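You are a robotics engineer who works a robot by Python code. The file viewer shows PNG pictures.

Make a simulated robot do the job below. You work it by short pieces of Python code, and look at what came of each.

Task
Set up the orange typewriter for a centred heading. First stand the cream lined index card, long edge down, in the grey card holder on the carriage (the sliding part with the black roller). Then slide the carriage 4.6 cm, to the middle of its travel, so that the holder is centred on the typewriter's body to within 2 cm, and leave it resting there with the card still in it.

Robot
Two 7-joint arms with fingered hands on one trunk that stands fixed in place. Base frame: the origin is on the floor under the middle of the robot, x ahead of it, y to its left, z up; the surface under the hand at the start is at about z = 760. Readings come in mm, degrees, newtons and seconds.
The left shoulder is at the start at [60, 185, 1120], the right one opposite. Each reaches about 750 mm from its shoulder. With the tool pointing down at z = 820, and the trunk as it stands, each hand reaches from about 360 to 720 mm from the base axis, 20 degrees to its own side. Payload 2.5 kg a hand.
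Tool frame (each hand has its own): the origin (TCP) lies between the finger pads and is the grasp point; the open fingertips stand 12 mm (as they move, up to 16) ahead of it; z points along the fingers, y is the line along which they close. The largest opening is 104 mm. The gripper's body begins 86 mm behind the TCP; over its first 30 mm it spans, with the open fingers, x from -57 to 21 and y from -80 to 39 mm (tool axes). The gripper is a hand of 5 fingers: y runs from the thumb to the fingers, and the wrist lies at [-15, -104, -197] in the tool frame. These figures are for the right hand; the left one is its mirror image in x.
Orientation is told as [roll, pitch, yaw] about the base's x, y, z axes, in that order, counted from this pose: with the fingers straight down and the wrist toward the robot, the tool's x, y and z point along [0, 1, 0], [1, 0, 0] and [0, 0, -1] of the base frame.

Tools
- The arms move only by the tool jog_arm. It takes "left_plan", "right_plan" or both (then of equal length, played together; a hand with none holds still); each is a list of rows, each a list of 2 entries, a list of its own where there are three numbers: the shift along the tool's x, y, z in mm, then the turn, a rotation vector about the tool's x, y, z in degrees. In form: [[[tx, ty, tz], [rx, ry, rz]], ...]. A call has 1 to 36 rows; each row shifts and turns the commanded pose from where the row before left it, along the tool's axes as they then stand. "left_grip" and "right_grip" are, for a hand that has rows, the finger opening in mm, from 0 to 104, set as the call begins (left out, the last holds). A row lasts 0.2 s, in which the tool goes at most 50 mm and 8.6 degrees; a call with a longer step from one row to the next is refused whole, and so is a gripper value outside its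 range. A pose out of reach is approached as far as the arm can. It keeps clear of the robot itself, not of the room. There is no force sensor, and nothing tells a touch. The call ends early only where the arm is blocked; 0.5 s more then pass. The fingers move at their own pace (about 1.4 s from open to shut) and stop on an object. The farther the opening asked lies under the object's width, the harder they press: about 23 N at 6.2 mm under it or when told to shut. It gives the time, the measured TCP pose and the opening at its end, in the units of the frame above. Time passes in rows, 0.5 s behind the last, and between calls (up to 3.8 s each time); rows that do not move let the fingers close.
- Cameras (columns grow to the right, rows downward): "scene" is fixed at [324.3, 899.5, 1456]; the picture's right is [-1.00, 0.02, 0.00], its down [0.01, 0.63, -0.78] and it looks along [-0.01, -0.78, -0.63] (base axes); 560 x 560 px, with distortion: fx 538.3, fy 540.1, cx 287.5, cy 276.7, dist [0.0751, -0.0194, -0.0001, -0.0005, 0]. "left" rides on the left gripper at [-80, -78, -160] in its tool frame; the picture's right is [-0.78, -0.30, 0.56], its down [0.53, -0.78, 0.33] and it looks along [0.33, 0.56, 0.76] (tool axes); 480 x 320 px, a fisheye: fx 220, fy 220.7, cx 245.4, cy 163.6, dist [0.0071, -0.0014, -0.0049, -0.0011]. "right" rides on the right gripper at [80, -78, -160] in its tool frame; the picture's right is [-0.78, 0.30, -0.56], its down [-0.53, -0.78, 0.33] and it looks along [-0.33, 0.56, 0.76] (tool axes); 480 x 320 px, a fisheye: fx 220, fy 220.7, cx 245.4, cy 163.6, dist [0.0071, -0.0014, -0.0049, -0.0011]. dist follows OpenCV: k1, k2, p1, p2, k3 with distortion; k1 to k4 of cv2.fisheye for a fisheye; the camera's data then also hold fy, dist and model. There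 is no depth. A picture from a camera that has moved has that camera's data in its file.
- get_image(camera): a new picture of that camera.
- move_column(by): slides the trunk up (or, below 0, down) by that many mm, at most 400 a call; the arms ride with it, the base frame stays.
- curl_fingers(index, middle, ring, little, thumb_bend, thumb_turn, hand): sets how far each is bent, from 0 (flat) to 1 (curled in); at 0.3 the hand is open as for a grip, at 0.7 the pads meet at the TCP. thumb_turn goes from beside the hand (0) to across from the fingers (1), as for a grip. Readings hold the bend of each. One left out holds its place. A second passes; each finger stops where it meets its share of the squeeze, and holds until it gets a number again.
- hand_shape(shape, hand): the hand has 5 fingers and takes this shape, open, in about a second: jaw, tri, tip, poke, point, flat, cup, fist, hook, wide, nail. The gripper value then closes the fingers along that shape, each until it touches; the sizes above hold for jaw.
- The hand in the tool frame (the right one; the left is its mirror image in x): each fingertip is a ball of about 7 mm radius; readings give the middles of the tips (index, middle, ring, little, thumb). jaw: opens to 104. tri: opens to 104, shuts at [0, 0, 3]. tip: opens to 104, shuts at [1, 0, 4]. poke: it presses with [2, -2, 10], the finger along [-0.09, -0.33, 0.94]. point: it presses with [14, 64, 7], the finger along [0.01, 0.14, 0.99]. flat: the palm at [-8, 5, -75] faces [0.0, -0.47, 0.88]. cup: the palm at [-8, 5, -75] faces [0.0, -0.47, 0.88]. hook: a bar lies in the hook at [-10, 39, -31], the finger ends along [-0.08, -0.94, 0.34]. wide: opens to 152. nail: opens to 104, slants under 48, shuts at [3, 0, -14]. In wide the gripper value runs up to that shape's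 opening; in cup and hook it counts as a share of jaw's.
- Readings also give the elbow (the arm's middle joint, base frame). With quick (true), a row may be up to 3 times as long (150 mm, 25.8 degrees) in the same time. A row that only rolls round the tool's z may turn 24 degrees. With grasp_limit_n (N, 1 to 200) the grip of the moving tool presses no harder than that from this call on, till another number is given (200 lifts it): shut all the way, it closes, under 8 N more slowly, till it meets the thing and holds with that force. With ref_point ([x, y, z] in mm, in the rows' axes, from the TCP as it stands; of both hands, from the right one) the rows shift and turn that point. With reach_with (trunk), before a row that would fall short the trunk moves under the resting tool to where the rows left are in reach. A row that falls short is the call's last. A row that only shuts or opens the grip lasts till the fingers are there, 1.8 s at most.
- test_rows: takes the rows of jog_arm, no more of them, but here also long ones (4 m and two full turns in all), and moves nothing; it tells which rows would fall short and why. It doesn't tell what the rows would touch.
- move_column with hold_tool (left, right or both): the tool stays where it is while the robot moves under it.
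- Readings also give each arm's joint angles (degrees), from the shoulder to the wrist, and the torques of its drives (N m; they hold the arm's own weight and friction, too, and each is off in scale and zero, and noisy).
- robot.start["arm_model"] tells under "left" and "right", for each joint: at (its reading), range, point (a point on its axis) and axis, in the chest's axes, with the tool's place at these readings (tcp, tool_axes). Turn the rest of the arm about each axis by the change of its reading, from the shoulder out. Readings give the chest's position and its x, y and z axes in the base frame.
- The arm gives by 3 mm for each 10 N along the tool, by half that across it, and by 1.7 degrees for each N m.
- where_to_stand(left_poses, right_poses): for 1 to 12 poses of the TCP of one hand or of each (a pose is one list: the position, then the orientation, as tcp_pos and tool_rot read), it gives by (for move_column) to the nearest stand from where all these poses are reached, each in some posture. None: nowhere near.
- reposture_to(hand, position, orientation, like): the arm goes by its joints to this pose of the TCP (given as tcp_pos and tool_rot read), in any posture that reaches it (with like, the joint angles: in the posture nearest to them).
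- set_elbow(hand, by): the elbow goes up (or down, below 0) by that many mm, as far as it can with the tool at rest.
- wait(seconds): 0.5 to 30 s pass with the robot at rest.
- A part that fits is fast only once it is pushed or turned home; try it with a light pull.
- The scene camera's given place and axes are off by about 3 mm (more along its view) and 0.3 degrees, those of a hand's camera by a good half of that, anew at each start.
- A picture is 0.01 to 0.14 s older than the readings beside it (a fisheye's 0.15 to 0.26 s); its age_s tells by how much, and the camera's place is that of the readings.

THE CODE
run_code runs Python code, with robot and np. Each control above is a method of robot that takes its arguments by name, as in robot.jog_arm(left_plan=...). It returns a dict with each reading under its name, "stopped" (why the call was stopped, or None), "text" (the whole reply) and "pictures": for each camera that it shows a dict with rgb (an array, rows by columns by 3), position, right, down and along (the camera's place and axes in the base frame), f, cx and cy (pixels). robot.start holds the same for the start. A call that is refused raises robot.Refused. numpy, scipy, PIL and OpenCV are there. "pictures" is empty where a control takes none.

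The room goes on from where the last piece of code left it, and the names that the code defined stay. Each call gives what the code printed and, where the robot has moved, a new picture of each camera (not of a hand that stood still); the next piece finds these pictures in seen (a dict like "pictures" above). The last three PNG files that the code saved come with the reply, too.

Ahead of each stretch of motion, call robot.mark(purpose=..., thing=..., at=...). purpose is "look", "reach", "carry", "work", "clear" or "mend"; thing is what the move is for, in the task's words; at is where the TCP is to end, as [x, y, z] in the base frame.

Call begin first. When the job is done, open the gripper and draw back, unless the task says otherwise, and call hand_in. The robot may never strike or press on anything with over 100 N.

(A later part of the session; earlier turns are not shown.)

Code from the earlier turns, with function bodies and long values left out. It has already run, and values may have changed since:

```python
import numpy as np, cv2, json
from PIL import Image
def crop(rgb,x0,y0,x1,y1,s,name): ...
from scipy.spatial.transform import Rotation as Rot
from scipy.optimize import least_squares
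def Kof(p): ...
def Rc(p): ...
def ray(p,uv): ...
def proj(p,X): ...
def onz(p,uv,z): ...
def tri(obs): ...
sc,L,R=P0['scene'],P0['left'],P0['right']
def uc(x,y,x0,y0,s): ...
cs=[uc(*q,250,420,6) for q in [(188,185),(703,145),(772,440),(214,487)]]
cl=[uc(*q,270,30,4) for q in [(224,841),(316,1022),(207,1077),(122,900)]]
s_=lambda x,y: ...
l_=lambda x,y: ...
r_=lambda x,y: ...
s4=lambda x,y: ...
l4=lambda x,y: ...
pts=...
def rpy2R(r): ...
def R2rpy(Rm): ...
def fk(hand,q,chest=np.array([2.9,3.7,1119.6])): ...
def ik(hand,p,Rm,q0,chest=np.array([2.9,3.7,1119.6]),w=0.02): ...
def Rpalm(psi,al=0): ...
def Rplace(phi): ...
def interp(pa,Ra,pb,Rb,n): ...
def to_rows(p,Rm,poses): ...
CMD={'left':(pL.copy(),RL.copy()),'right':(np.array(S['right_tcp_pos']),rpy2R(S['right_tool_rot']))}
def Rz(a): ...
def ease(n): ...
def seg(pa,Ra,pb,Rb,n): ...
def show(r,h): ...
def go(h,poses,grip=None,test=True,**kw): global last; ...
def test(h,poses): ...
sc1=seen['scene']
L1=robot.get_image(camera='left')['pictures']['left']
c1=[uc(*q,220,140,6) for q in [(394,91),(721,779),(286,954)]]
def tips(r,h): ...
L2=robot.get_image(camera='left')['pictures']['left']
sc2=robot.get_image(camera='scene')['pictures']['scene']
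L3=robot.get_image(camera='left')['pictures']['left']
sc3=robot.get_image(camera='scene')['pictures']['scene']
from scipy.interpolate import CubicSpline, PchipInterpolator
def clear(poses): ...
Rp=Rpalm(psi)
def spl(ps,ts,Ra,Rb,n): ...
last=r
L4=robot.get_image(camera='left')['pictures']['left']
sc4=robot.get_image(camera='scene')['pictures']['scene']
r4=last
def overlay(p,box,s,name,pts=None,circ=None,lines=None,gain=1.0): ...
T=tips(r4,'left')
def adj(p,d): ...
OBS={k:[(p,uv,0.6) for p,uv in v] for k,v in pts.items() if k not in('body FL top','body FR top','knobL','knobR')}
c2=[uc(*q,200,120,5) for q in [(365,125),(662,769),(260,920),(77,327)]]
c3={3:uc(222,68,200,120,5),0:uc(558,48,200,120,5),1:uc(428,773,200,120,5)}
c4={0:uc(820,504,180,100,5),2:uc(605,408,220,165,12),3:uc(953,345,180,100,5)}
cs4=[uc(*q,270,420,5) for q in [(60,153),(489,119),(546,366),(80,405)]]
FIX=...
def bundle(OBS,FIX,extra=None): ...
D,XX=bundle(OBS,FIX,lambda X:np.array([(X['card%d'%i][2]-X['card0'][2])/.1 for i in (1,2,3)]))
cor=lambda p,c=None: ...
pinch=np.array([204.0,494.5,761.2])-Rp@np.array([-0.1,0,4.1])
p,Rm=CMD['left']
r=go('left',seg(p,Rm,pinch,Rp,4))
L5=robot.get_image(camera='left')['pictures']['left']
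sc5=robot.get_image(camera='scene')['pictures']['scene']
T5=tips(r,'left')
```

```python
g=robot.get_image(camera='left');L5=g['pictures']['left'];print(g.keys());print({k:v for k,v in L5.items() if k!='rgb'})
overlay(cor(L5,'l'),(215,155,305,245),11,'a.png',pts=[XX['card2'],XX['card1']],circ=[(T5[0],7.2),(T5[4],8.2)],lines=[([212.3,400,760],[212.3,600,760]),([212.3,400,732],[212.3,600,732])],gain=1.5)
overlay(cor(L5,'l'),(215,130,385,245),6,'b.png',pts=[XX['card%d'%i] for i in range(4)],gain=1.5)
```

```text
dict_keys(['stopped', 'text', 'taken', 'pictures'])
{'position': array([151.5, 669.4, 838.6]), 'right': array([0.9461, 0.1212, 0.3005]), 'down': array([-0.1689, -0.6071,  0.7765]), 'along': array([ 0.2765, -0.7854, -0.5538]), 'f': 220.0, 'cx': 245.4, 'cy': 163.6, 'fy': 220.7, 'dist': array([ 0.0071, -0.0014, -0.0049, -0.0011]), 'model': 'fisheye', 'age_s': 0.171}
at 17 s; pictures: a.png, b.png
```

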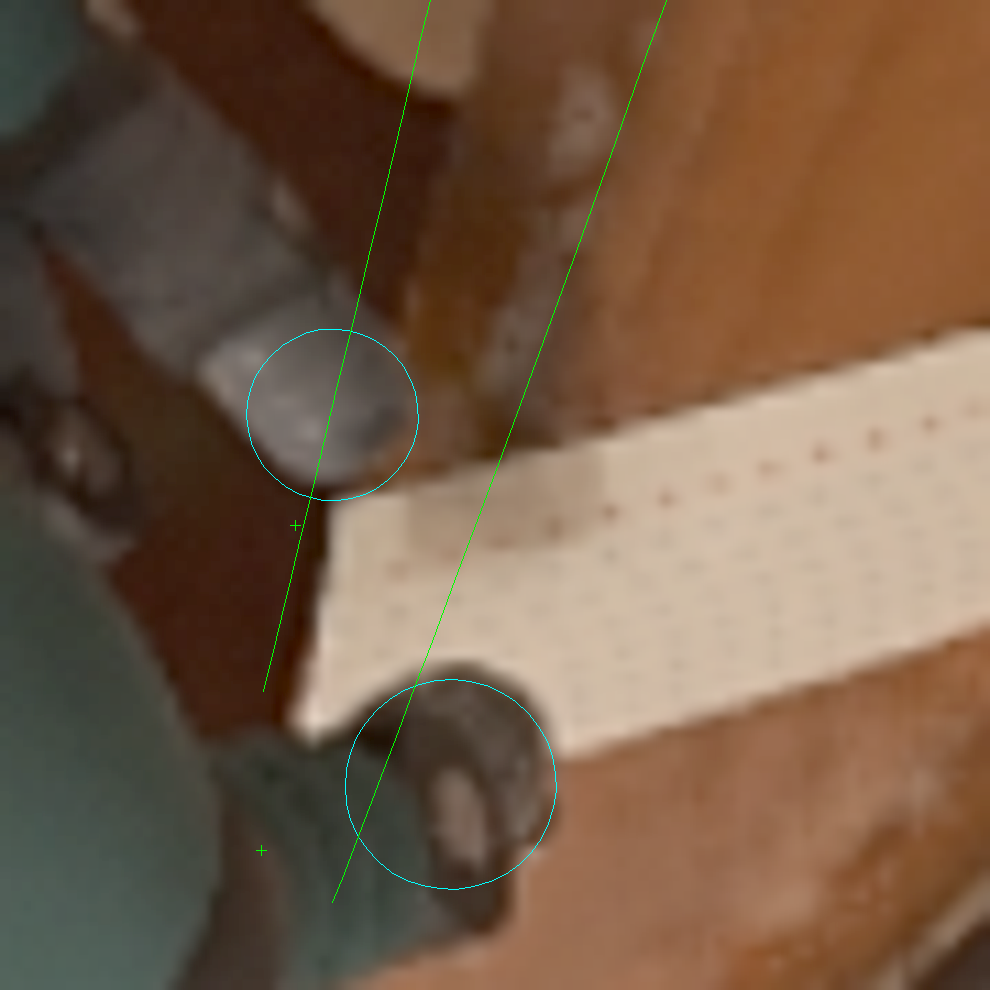

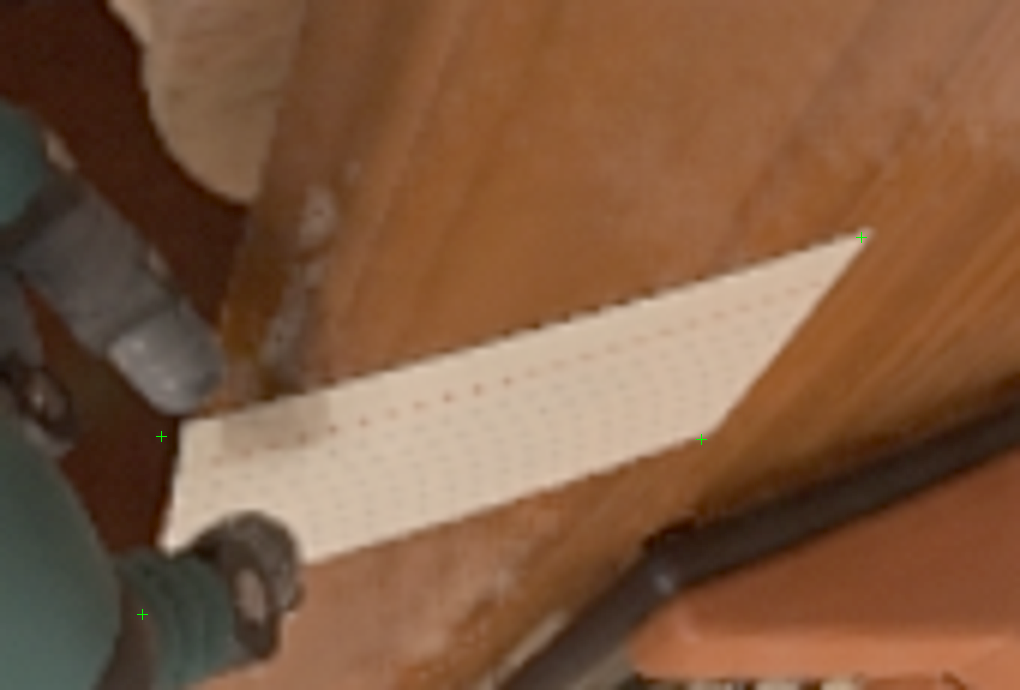

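```python
r=robot.wait(seconds=0.5);show(r,'left');last=r
L5=robot.get_image(camera='left')['pictures']['left'];sc5=robot.get_image(camera='scene')['pictures']['scene'];T5=tips(r,'left');print(T5.round(1))
overlay(cor(L5,'l'),(215,155,305,245),11,'a.png',pts=[XX['card2'],XX['card1']],circ=[(T5[0],7.2),(T5[4],8.2)],lines=[([212.3,400,760],[212.3,600,760]),([212.3,400,732],[212.3,600,732])],gain=1.5)
overlay(cor(sc5,'s'),(345,455,415,525),14,'b.png',pts=[XX['card2']],circ=[(T5[0],7.2),(T5[4],8.2)],gain=1.0)
```

```text
t 17.8 stopped None
  left tcp_pos [201.1, 497.7, 762.3]
  left tool_rot [-136.0, 89.8, -3.2]
  left width 21.4
  left bend [0.62, 0.93, 0.95, 0.96, 0.62, 1.0]
  left fingertips [[-0.1, 15.9, 4.1], [8.8, -3.4, -47.3], [24.7, -7.8, -55.6], [37.3, -8.0, -61.7], [0.4, -18.3, 3.1]]
  left joint angles [-33.9, 46.5, 59.2, 52.6, 101.4, -103.0, 67.1]
  left joint torques [-1.33, 7.85, 2.69, 2.48, 0.76, -0.39, 0.0]
  left elbow [-27.3, 393.2, 923.3]
  chest [1.6, 2.5, 1071.2]
  err [-0.   0.3  1.1] [-0.  -0.2 -0.2]
[[204.  494.8 746.4]
 [162.5 526.4 765.6]
 [145.2 521.7 769.9]
 [131.8 517.6 770.1]
 [202.8 495.2 780.6]]
at 18 s; pictures: scene, left, a.png, b.png
```

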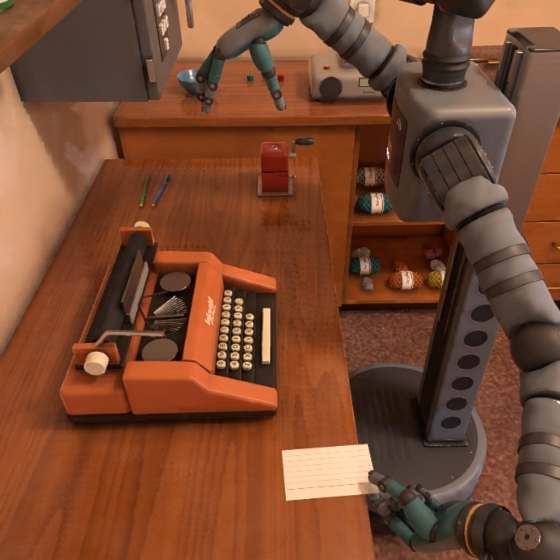

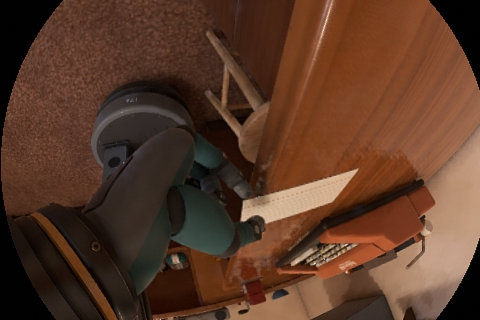

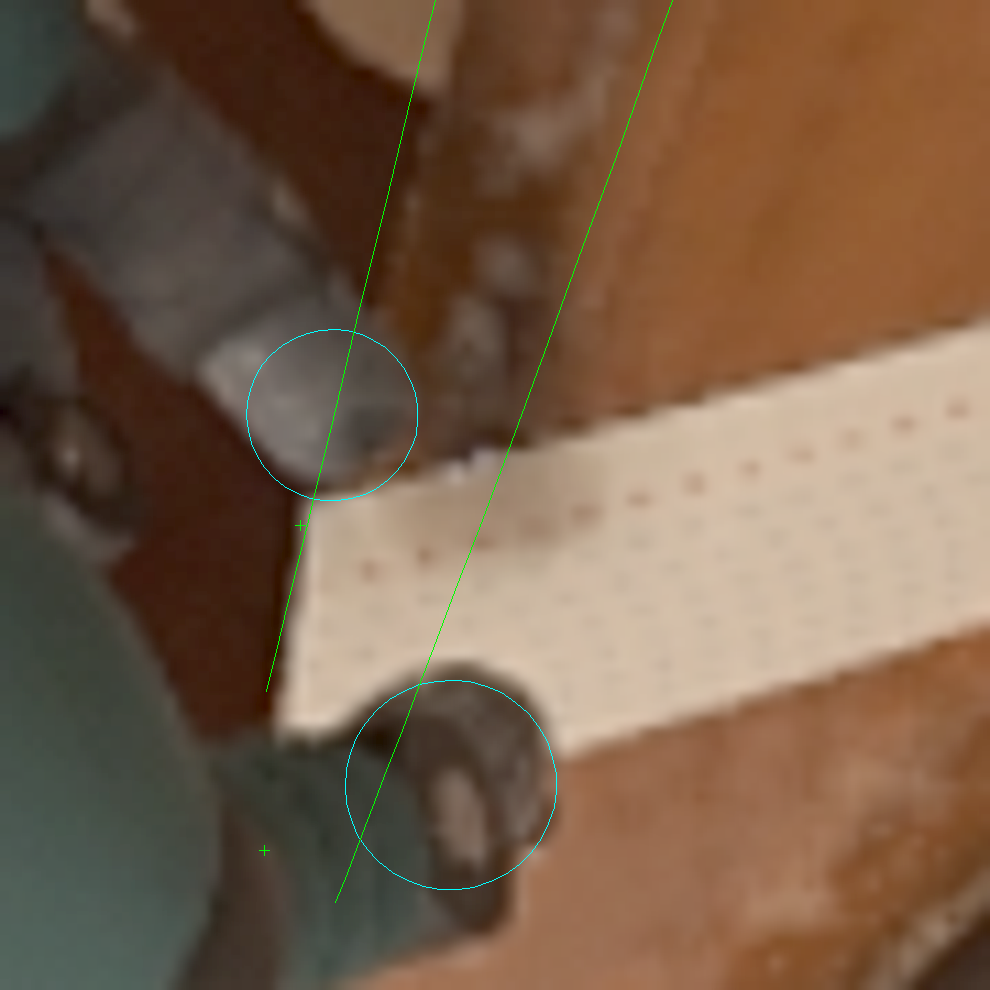

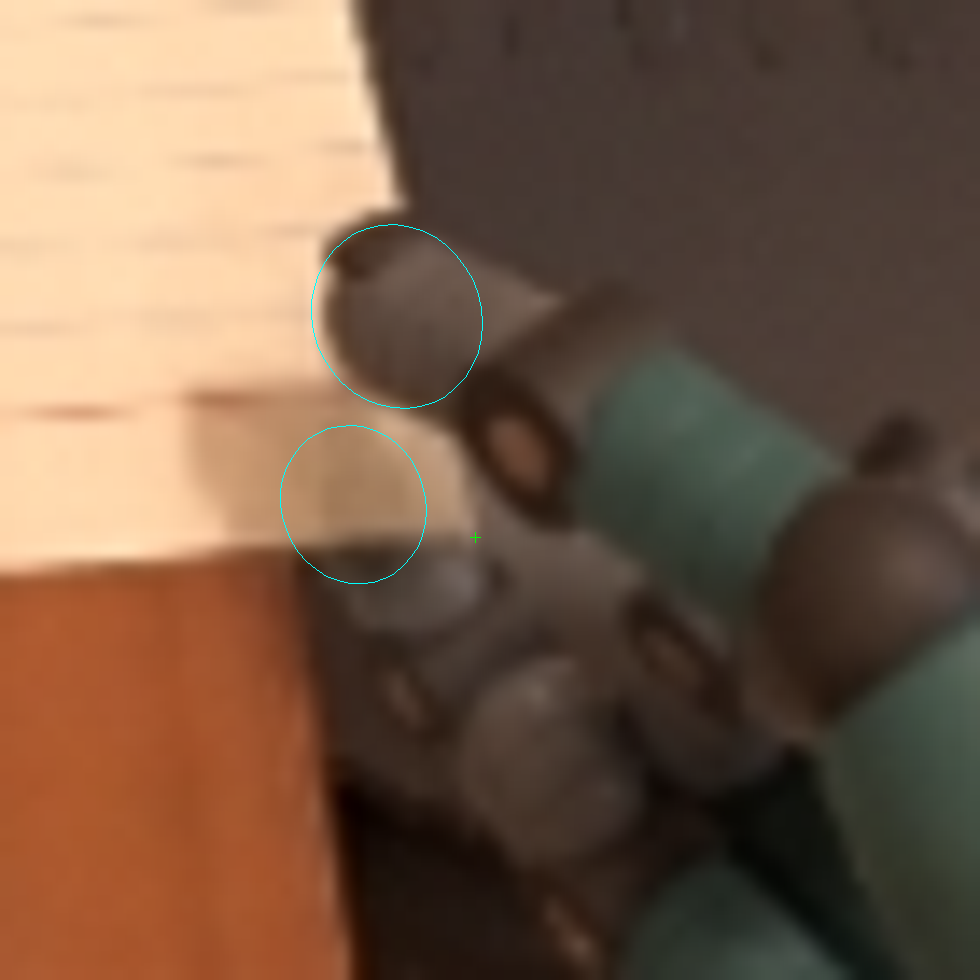

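```python
p,Rm=CMD['left'];pb=p+[0.3,0,-1.0]
r=go('left',[(pb,Rm)]*5,grip=0,grasp_limit_n=12)
print(tips(r,'left').round(1))
L6=robot.get_image(camera='left')['pictures']['left'];sc6=robot.get_image(camera='scene')['pictures']['scene'];T6=tips(r,'left')
overlay(cor(L6,'l'),(215,130,385,245),6,'a.png',pts=[XX['card%d'%i] for i in range(4)],circ=[(T6[0],7.2),(T6[4],8.2)],gain=1.5)
overlay(cor(sc6,'s'),(270,430,430,540),6,'b.png',pts=[XX['card%d'%i] for i in range(4)],circ=[(T6[4],8.2)],gain=1.0)
```

```text
t 19.3 stopped None
  left tcp_pos [200.9, 497.9, 759.0]
  left tool_rot [-133.9, 89.8, -0.9]
  left width 0.0
  left bend [0.7, 0.93, 0.95, 0.96, 0.69, 1.0]
  left fingertips [[-1.7, 3.9, 4.9], [8.8, -3.4, -47.3], [24.7, -7.8, -55.6], [36.5, -6.8, -62.1], [-0.2, -7.8, 3.1]]
  left joint angles [-33.6, 46.6, 59.0, 52.1, 101.3, -103.0, 66.7]
  left joint torques [-0.74, 7.94, 2.6, 2.52, 0.76, -0.37, 0.04]
  left elbow [-29.6, 392.3, 922.3]
  chest [1.6, 2.5, 1071.2]
  err [-0.5  0.5 -1.2] [-0.  -0.2  0. ]
[[205.5 495.5 755.1]
 [162.2 526.5 762.3]
 [144.9 521.7 766.6]
 [131.8 518.4 765.6]
 [203.1 495.8 766.8]]
at 19 s; pictures: scene, left, a.png, b.png
```

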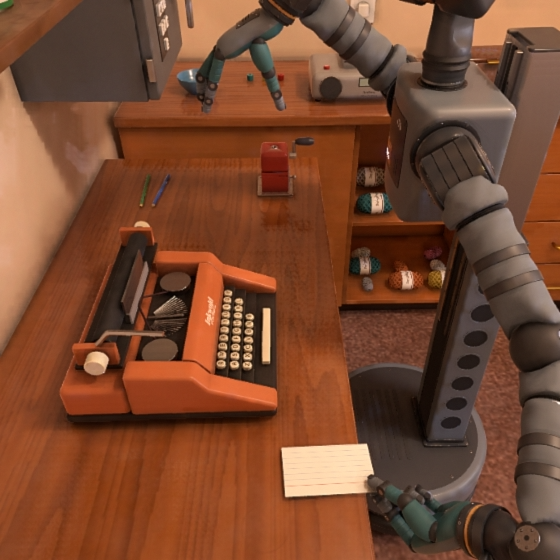

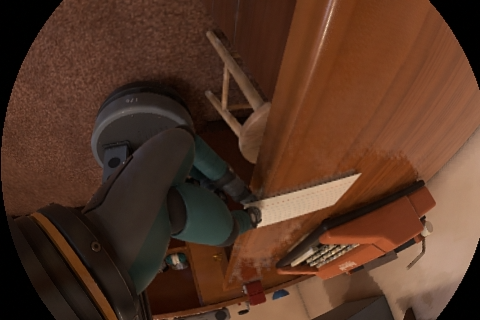

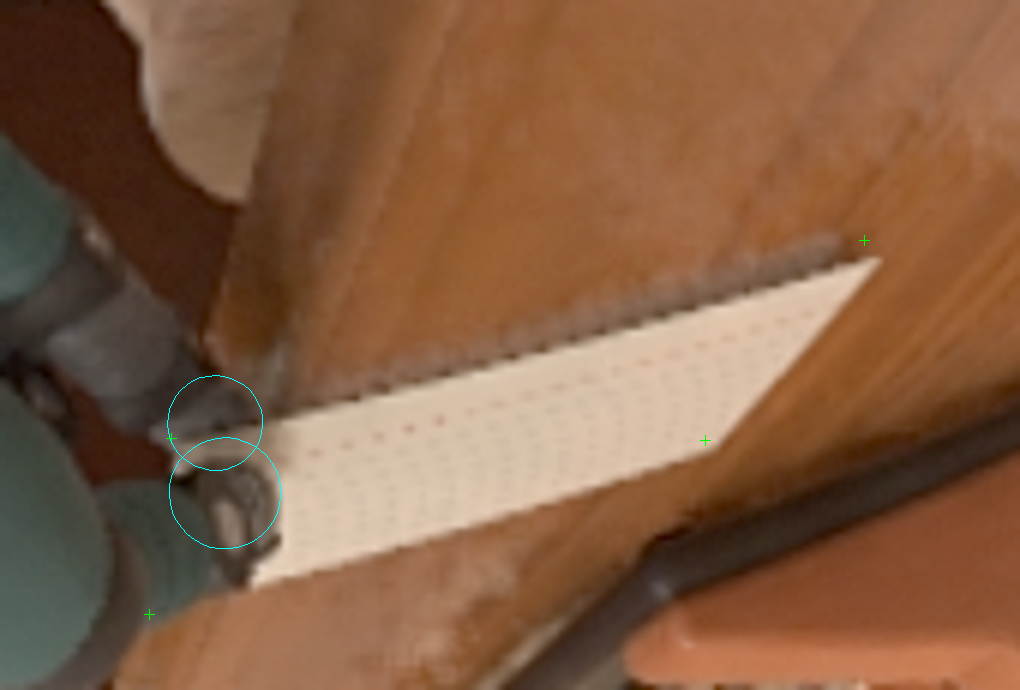

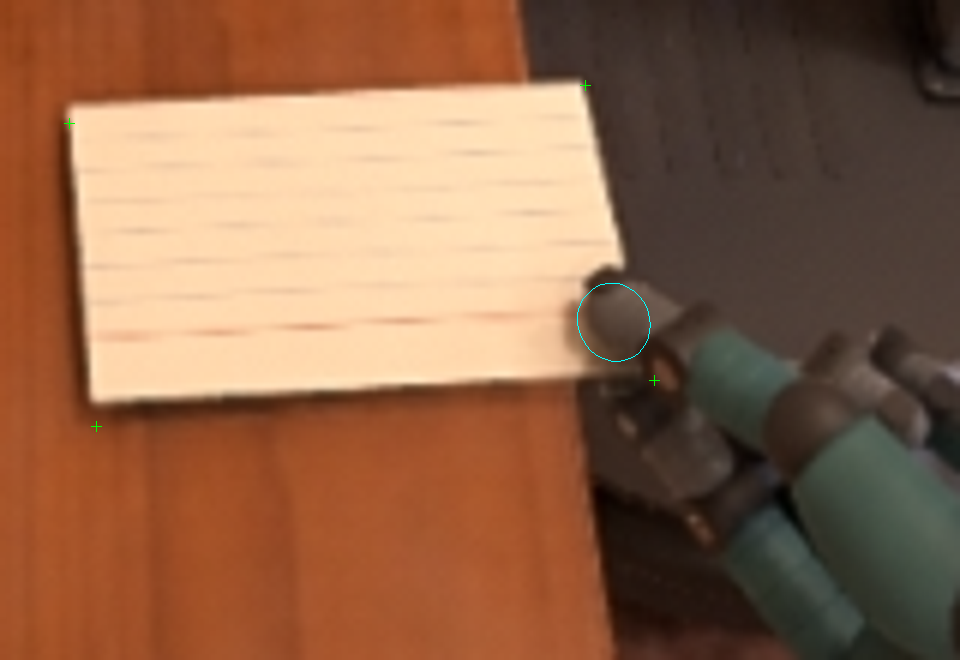

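```python
phi=39.5;Rpl=Rplace(phi)
robot.mark(purpose='carry',thing='index card',at=[569.0,240.0,915.0])
p,Rm=CMD['left']
rv=Rot.from_matrix(Rm.T@Rpl).as_rotvec();print(np.degrees(np.linalg.norm(rv)))
Rf=lambda s:Rm@Rot.from_rotvec(rv*s).as_matrix()
poses=[(p+[-1,0,5],Rm),(p+[-1,0,17],Rm),(p+[2,-1,36],Rf(.01)),(p+[8,-3,60],Rf(.035)),(p+[16,-6,85],Rf(.07)),(p+[24,-9,104],Rf(.10))]
r=go('left',poses)
r=robot.wait(seconds=0.5);show(r,'left');last=r
L7=robot.get_image(camera='left')['pictures']['left'];sc7=robot.get_image(camera='scene')['pictures']['scene'];T7=tips(r,'left')
overlay(cor(L7,'l'),(215,130,385,245),6,'a.png',circ=[(T7[0],7.2),(T7[4],8.2)],gain=1.5)
overlay(cor(sc7,'s'),(240,370,420,500),6,'b.png',circ=[(T7[4],8.2)],gain=1.0)
```

```text
122.04088446951435
t 21.0 stopped None
  left tcp_pos [225.2, 488.3, 861.7]
  left tool_rot [-83.7, 80.2, 42.1]
  left width 0.0
  left bend [0.7, 1.0, 1.0, 1.0, 0.69, 1.0]
  left fingertips [[-2.3, 3.3, 4.4], [9.3, -1.5, -59.2], [25.2, -3.8, -66.5], [36.6, -5.0, -70.9], [0.1, -6.9, 1.5]]
  left joint angles [-42.9, 50.3, 70.2, 69.7, 109.8, -104.9, 74.9]
  left joint torques [-0.23, 6.66, 3.06, 2.17, 0.81, 0.03, -0.04]
  left elbow [-41.3, 404.9, 948.9]
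  chest [3.0, 3.4, 1069.4]
  err [-0.2 -0.1 -2.5] [-0.2 -0.1 -0. ]
t 21.5 stopped None
  left tcp_pos [225.3, 488.3, 861.2]
  left tool_rot [-84.9, 80.2, 40.9]
  left width 0.0
  left bend [0.7, 1.0, 1.0, 1.0, 0.69, 1.0]
  left fingertips [[-2.3, 3.3, 4.4], [8.9, -2.1, -58.0], [25.2, -3.8, -66.5], [36.6, -5.0, -70.9], [0.1, -6.9, 1.5]]
  left joint angles [-42.7, 50.2, 70.1, 69.6, 109.8, -104.8, 74.6]
  left joint torques [-0.54, 6.75, 3.37, 2.27, 0.8, -0.05, -0.01]
  left elbow [-41.0, 406.4, 948.4]
  chest [2.9, 3.4, 1069.4]
  err [-0.1 -0.1 -3. ] [-0.3 -0.2 -0. ]
at 21 s; pictures: scene, left, a.png, b.png
```

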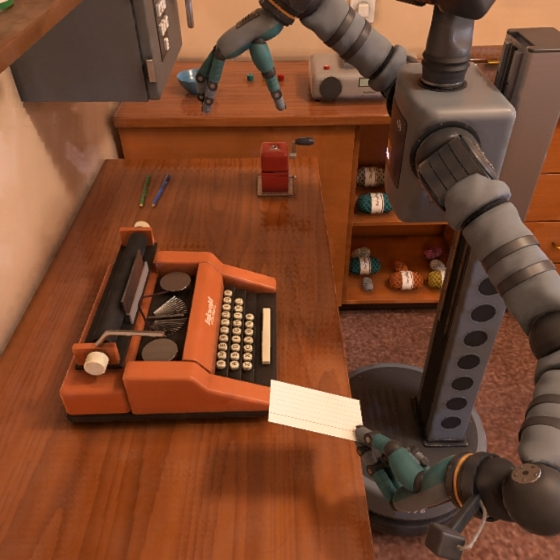

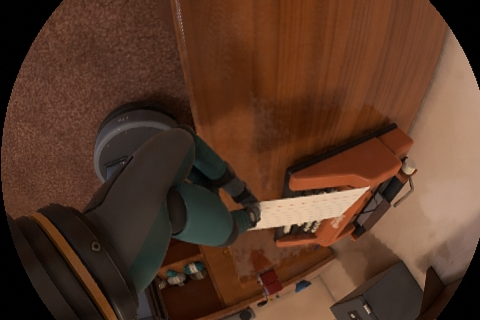

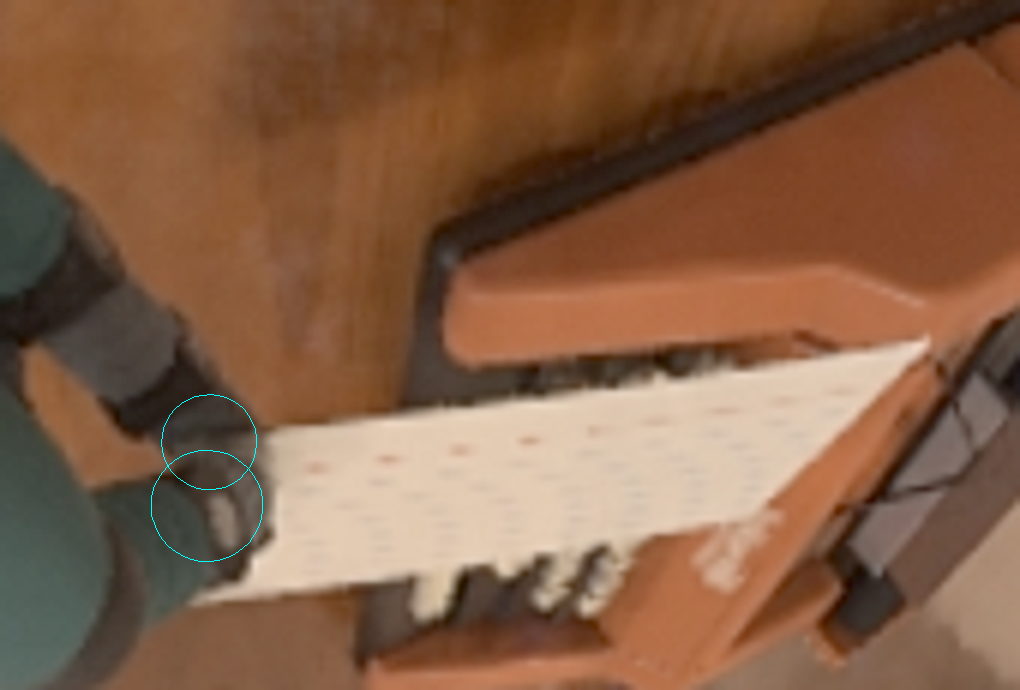

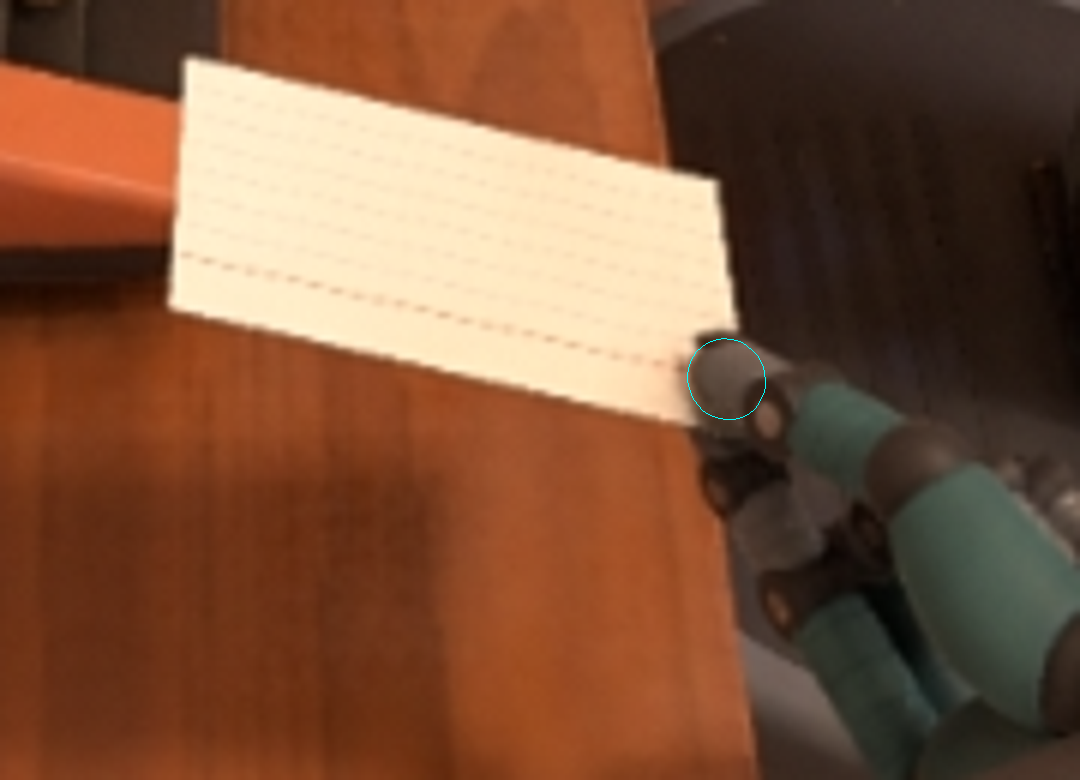

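```python
r7=last
CW,CH=127.0,76.2
# card frame: origin at the gripped (red-line) corner; u along the long edge, v down the short edge
CP={2:np.array([0,0,0.]),3:np.array([CW,0,0]),0:np.array([CW,CH,0]),1:np.array([0,CH,0])}
def fitcard(obs,r,x0=None):
    pt=np.array(r['left_tcp_pos']);Rt=rpy2R(r['left_tool_rot'])
    if x0 is None:
        u=Rp.T@Rz(3.5)@np.array([1,0,0.]);v=Rp.T@Rz(3.5)@np.array([0,-1,0.])
        x0=np.concatenate([Rp.T@(XX['card2']-pinch),Rot.from_matrix(np.array([u,v,np.cross(u,v)]).T).as_rotvec()])
    def W(x,P): return pt+Rt@(x[:3]+Rot.from_rotvec(x[3:]).as_matrix()@P)
    def f(x): return np.concatenate([proj(p,W(x,CP[i]))[0]-uv for p,i,uv in obs])
    s=least_squares(f,x0);x=s.x;Rk=Rot.from_rotvec(x[3:]).as_matrix()
    print('res',s.fun.round(1));print('corner in tool',x[:3].round(1),'u',Rk[:,0].round(3),'v',Rk[:,1].round(3),'n',Rk[:,2].round(3))
    tp=np.array(r['left_fingertips']);print('index, thumb in card',(Rk.T@(tp[0]-x[:3])).round(1),(Rk.T@(tp[4]-x[:3])).round(1))
    print('corners',{i:W(x,CP[i]).round(1).tolist() for i in CP})
    return x
cl7,cs7=cor(L7,'l'),cor(sc7,'s')
obs=[(cs7,0,uc(185,56,240,370,6)),(cs7,1,uc(718,180,240,370,6)),(cs7,3,uc(168,306,240,370,6)),(cl7,3,uc(934,337,215,130,6)),(cl7,0,uc(748,521,215,130,6))]
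xk=fitcard(obs,r7)
Rk=Rot.from_rotvec(xk[3:]).as_matrix()
Rwant=np.array([[0,-1,0],[0,0,-1],[1,0,0.]]).T
Rpl2=Rwant@Rk.T;print(Rpl2.round(3),R2rpy(Rpl2))
```

```text
res [-0.2  0.4  0.1  0.  -0.9  1.1 -0.6  1.2  0.1  0.4]
corner in tool [ -6.2  -5.6 -12.7] u [-0.766 -0.14   0.627] v [0.631 0.018 0.775] n [-0.12   0.99   0.075]
index, thumb in card [ 6.5 15.9  9.6] [ 4.3 15.  -1. ]
corners {2: [222.1, 501.6, 867.9], 3: [344.3, 491.1, 900.8], 0: [340.6, 415.7, 890.4], 1: [218.4, 426.2, 857.6]}
[[-0.12   0.99   0.075]
 [ 0.766  0.14  -0.627]
 [-0.631 -0.018 -0.775]] [-39.15590517   1.00663164   8.05113295]
at 21 s; pictures: none, as the robot has not moved
```

```python
def fitcard(obs,r,x0=None,mid=0.5,verbose=True):
    pt=np.array(r['left_tcp_pos']);Rt=rpy2R(r['left_tool_rot']);tp=np.array(r['left_fingertips'])
    if x0 is None:
        u=Rp.T@Rz(3.5)@np.array([1,0,0.]);v=Rp.T@Rz(3.5)@np.array([0,-1,0.])
        x0=np.concatenate([Rp.T@(XX['card2']-pinch),Rot.from_matrix(np.array([u,v,np.cross(u,v)]).T).as_rotvec()])
    def W(x,P): return pt+Rt@(x[:3]+Rot.from_rotvec(x[3:]).as_matrix()@P)
    def f(x):
        Rk=Rot.from_rotvec(x[3:]).as_matrix();out=[]
        for p,i,uv in obs:
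            if isinstance(i,tuple):
                E=proj(p,np.linspace(W(x,CP[i[0]]),W(x,CP[i[1]]),40));j=min(np.argmin(np.linalg.norm(E-uv,axis=1)),38)
                d=E[j+1]-E[j];d/=np.linalg.norm(d);e=np.array(uv)-E[j];out.append([d[0]*e[1]-d[1]*e[0]])
            else: out.append(proj(p,W(x,CP[i]))[0]-uv)
        out.append([mid*(Rk[:,2]@(0.53*tp[0]+0.47*tp[4]-x[:3]))])
        return np.concatenate(out)
    s=least_squares(f,x0);x=s.x;Rk=Rot.from_rotvec(x[3:]).as_matrix()
    print('res',s.fun.round(1));print('corner in tool',x[:3].round(1),'u',Rk[:,0].round(3),'v',Rk[:,1].round(3),'n',Rk[:,2].round(3))
    print('index, thumb in card',(Rk.T@(tp[0]-x[:3])).round(1),(Rk.T@(tp[4]-x[:3])).round(1))
    print('corners',{i:W(x,CP[i]).round(1).tolist() for i in CP})
    return x,{i:W(x,CP[i]) for i in CP}
obs=[(cs7,0,uc(185,56,240,370,6)),(cs7,1,uc(718,180,240,370,6)),(cs7,3,uc(168,306,240,370,6)),(cl7,3,uc(934,337,215,130,6)),(cl7,0,uc(748,521,215,130,6)),
 (cs7,(1,2),uc(738,325,240,370,6)),(cs7,(2,3),uc(690,426,240,370,6)),(cl7,(2,3),uc(280,431,215,130,6)),(cl7,(1,0),uc(200,604,215,130,6))]
xk,Wc=fitcard(obs,r7)
E=lambda Wc:[(Wc[0],Wc[1]),(Wc[1],Wc[2]),(Wc[2],Wc[3]),(Wc[3],Wc[0])]
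overlay(cl7,(215,160,385,250),6,'a.png',lines=E(Wc),gain=1.5)
overlay(cs7,(330,390,390,460),14,'b.png',lines=E(Wc),circ=[(T7[0],7.2),(T7[4],8.2)],gain=1.3)
crop((255*(L7['rgb']/255)**(1/1.8)).astype(np.uint8),225,185,285,240,16,'c.png')
r6={'left_tcp_pos':[200.9,497.9,759.0],'left_tool_rot':[-133.9,89.8,-0.9],'left_fingertips':[[-1.7,3.9,4.9],[0,0,0],[0,0,0],[0,0,0],[-0.2,-7.8,3.1]]}
cl6,cs6=cor(L6,'l'),cor(sc6,'s')
_=fitcard([(cs6,0,uc(68,105,270,430,6)),(cs6,1,uc(585,80,270,430,6)),(cs6,3,uc(91,404,270,430,6)),(cl6,3,uc(882,257,215,130,6)),(cl6,0,uc(718,447,215,130,6)),(cl6,(2,3),uc(290,416,215,130,6)),(cs6,(1,2),uc(625,265,270,430,6))],r6)
```

```text
res [-0.2  0.3 -0.8  0.7 -0.2  1.1 -1.4  1.3 -0.   0.4 -1.   1.1 -0.6 -0.8
  0.8]
corner in tool [ -4.8  -2.2 -11.7] u [-0.771 -0.164  0.616] v [0.622 0.015 0.783] n [-0.138  0.986  0.091]
index, thumb in card [ 7.  14.2  6.6] [ 5.1 13.3 -4.1]
corners {2: [222.1, 500.3, 864.4], 3: [343.5, 490.9, 900.3], 0: [340.6, 415.4, 890.3], 1: [219.2, 424.8, 854.3]}
res [-0.3  1.  -0.9  0.5 -0.2  1.1 -0.9  0.8 -0.8  1.5 -0.  -0.7  0.7]
corner in tool [-2.8 -3.  -9. ] u [-0.771 -0.024  0.637] v [0.637 0.004 0.771] n [-0.021  1.     0.012]
index, thumb in card [ 7.8 11.4  7. ] [ 5.8 10.9 -4.7]
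corners {2: [196.8, 506.4, 762.0], 3: [323.5, 514.0, 765.5], 0: [328.1, 437.9, 765.2], 1: [201.4, 430.3, 761.7]}
at 21 s; pictures: a.png, b.png, c.png
```

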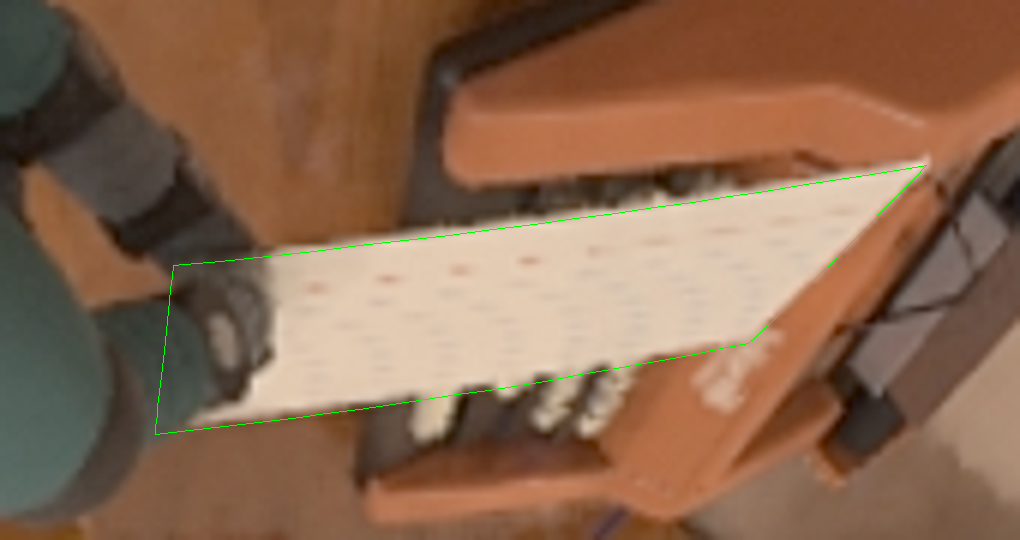

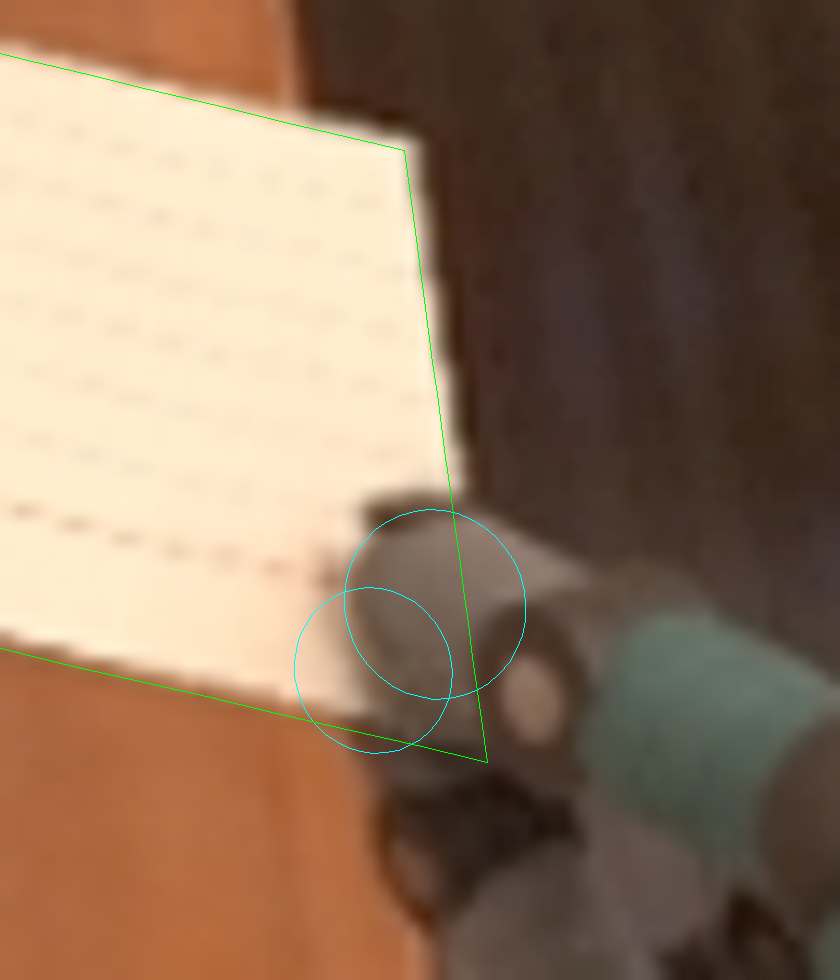

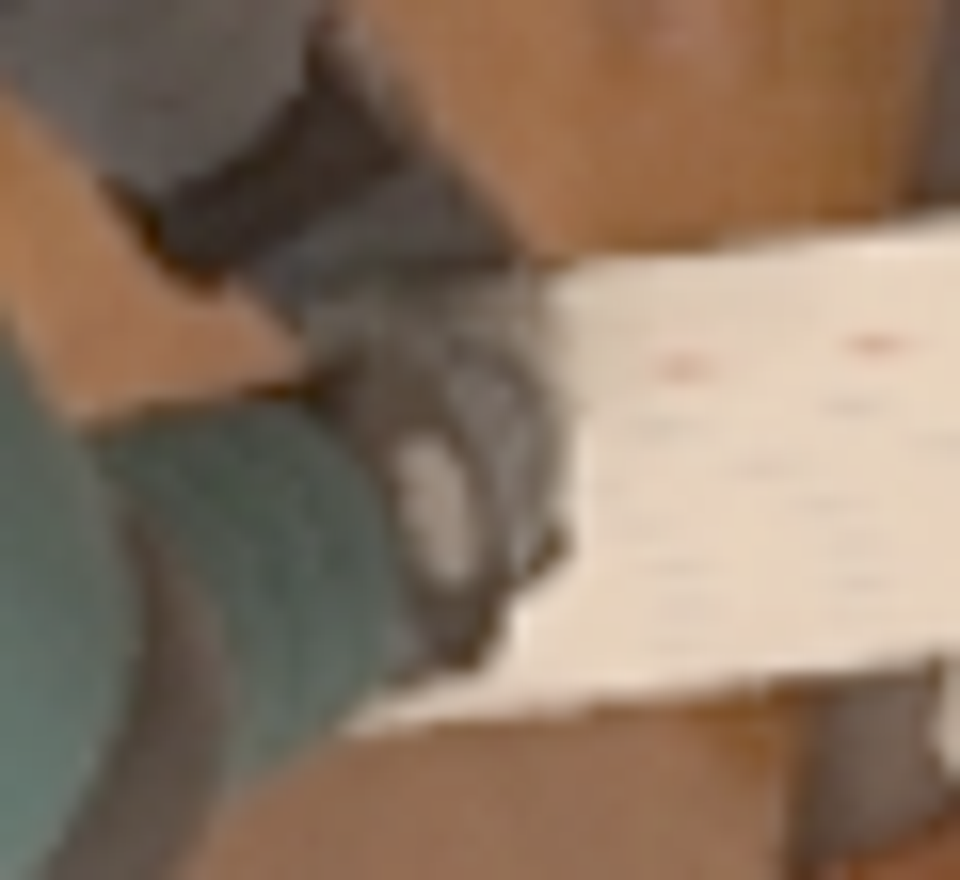

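```python
def cardW(p,Rm,x): 
    Rk=Rot.from_rotvec(x[3:]).as_matrix();return np.array([p+Rm@(x[:3]+Rk@CP[i]) for i in range(4)])
def pose_for(corner,x,Rw=Rwant):
    Rk=Rot.from_rotvec(x[3:]).as_matrix();Rt=Rw@Rk.T;return np.array(corner)-Rt@x[:3],Rt
ph,Rh=pose_for([566,250,905+CH],xk)
print(ph.round(1),R2rpy(Rh))
p,Rm=CMD['left']
f=PchipInterpolator([0,.3,.6,.85,1],np.array([p,[315,440,965],[440,350,1015],[535,272,1003],ph]))
rv=Rot.from_matrix(Rm.T@Rh).as_rotvec()
poses=[(f(s),Rm@Rot.from_rotvec(rv*min(1,s*1.04)).as_matrix()) for s in ease(20)]
for pp,RR in poses: 
    Wk=cardW(pp,RR,xk);j=Wk[:,2].argmin();print(pp.round(0),Wk[j].round(0),Wk[1].round(0))
rows=to_rows(p,Rm,poses);print(max(np.linalg.norm(a[0]) for a in rows),max(np.linalg.norm(a[1]) for a in rows))
t=robot.test_rows(left_plan=rows)['text'];print(t)
if t.startswith('every row'):
    r=go('left',poses)
    r=robot.wait(seconds=0.5);show(r,'left');last=r;r8=r
    L8=robot.get_image(camera='left')['pictures']['left'];sc8=robot.get_image(camera='scene')['pictures']['scene'];R8=robot.get_image(camera='right')['pictures']['right']
    crop(L8['rgb'],200,110,420,290,5,'a.png');crop(sc8['rgb'],50,170,230,380,5,'b.png');crop(R8['rgb'],80,40,240,180,7,'c.png')
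```

```text
[568.6 246.9 969. ] [-38.48897409   0.86600674   9.45032848]
[232. 486. 876.] [225. 423. 866.] [225. 423. 866.]
[242. 481. 890.] [232. 419. 878.] [232. 419. 878.]
[253. 476. 906.] [241. 415. 890.] [241. 415. 890.]
[267. 468. 923.] [253. 409. 902.] [253. 409. 902.]
[283. 459. 939.] [267. 402. 914.] [267. 402. 914.]
[301. 449. 955.] [283. 395. 925.] [283. 395. 925.]
[321. 437. 969.] [301. 386. 934.] [301. 386. 934.]
[344. 421. 982.] [324. 374. 943.] [324. 374. 943.]
[370. 403. 996.] [350. 360. 952.] [350. 360. 952.]
[ 398.  382. 1007.] [377. 345. 959.] [377. 345. 959.]
[ 425.  362. 1014.] [405. 330. 962.] [405. 330. 962.]
[ 450.  342. 1015.] [431. 316. 960.] [431. 316. 960.]
[ 475.  322. 1013.] [458. 301. 955.] [458. 301. 955.]
[ 498.  302. 1011.] [484. 286. 950.] [484. 286. 950.]
[ 518.  285. 1007.] [506. 274. 945.] [506. 274. 945.]
[ 534.  272. 1003.] [525. 266. 940.] [525. 266. 940.]
[547. 263. 997.] [540. 260. 933.] [540. 260. 933.]
[556. 256. 987.] [552. 257. 923.] [552. 257. 923.]
[564. 250. 977.] [561. 254. 913.] [561. 254. 913.]
[569. 247. 969.] [566. 250. 905.] [566. 250. 905.]
35.87667945894659 6.778590266419707
every row is in reach
left fingertips at the last pose, as now bent (base frame): [[572.0, 243.0, 969.0], [560.0, 289.0, 1010.0], [555.0, 306.0, 1007.0], [552.0, 318.0, 1003.0], [561.0, 244.0, 969.0]]
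t 25.9 stopped None
  left tcp_pos [567.8, 247.7, 969.9]
  left tool_rot [-38.5, 0.8, 9.5]
  left width 0.0
  left bend [0.7, 1.0, 1.0, 1.0, 0.69, 1.0]
  left fingertips [[-2.3, 3.3, 4.4], [8.9, -2.1, -58.0], [25.2, -3.8, -66.5], [36.6, -5.0, -70.9], [0.1, -6.9, 1.5]]
  left joint angles [-55.3, 120.5, 49.0, 82.2, 128.8, -34.5, 26.5]
  left joint torques [9.23, 2.83, 4.65, -1.11, 0.12, 1.01, 0.01]
  left elbow [188.3, 409.5, 1143.8]
  chest [4.2, 1.4, 1070.3]
  err [-0.8  0.8  0.9] [-0.  -0.1  0. ]
t 26.4 stopped None
  left tcp_pos [567.8, 248.0, 969.9]
  left tool_rot [-38.5, 0.8, 9.6]
  left width 0.0
  left bend [0.7, 1.0, 1.0, 1.0, 0.69, 1.0]
  left fingertips [[-2.3, 3.3, 4.4], [8.9, -2.1, -58.0], [25.2, -3.8, -66.5], [36.6, -5.0, -70.9], [0.1, -6.9, 1.5]]
  left joint angles [-55.3, 120.5, 49.0, 82.3, 128.7, -34.5, 26.6]
  left joint torques [9.16, 2.93, 4.73, -1.41, 0.14, 0.88, 0.01]
  left elbow [188.3, 409.5, 1143.8]
  chest [4.2, 1.4, 1070.3]
  err [-0.8  1.1  0.9] [ 0.  -0.1  0.1]
at 26 s; pictures: scene, left, a.png, b.png, c.png
```

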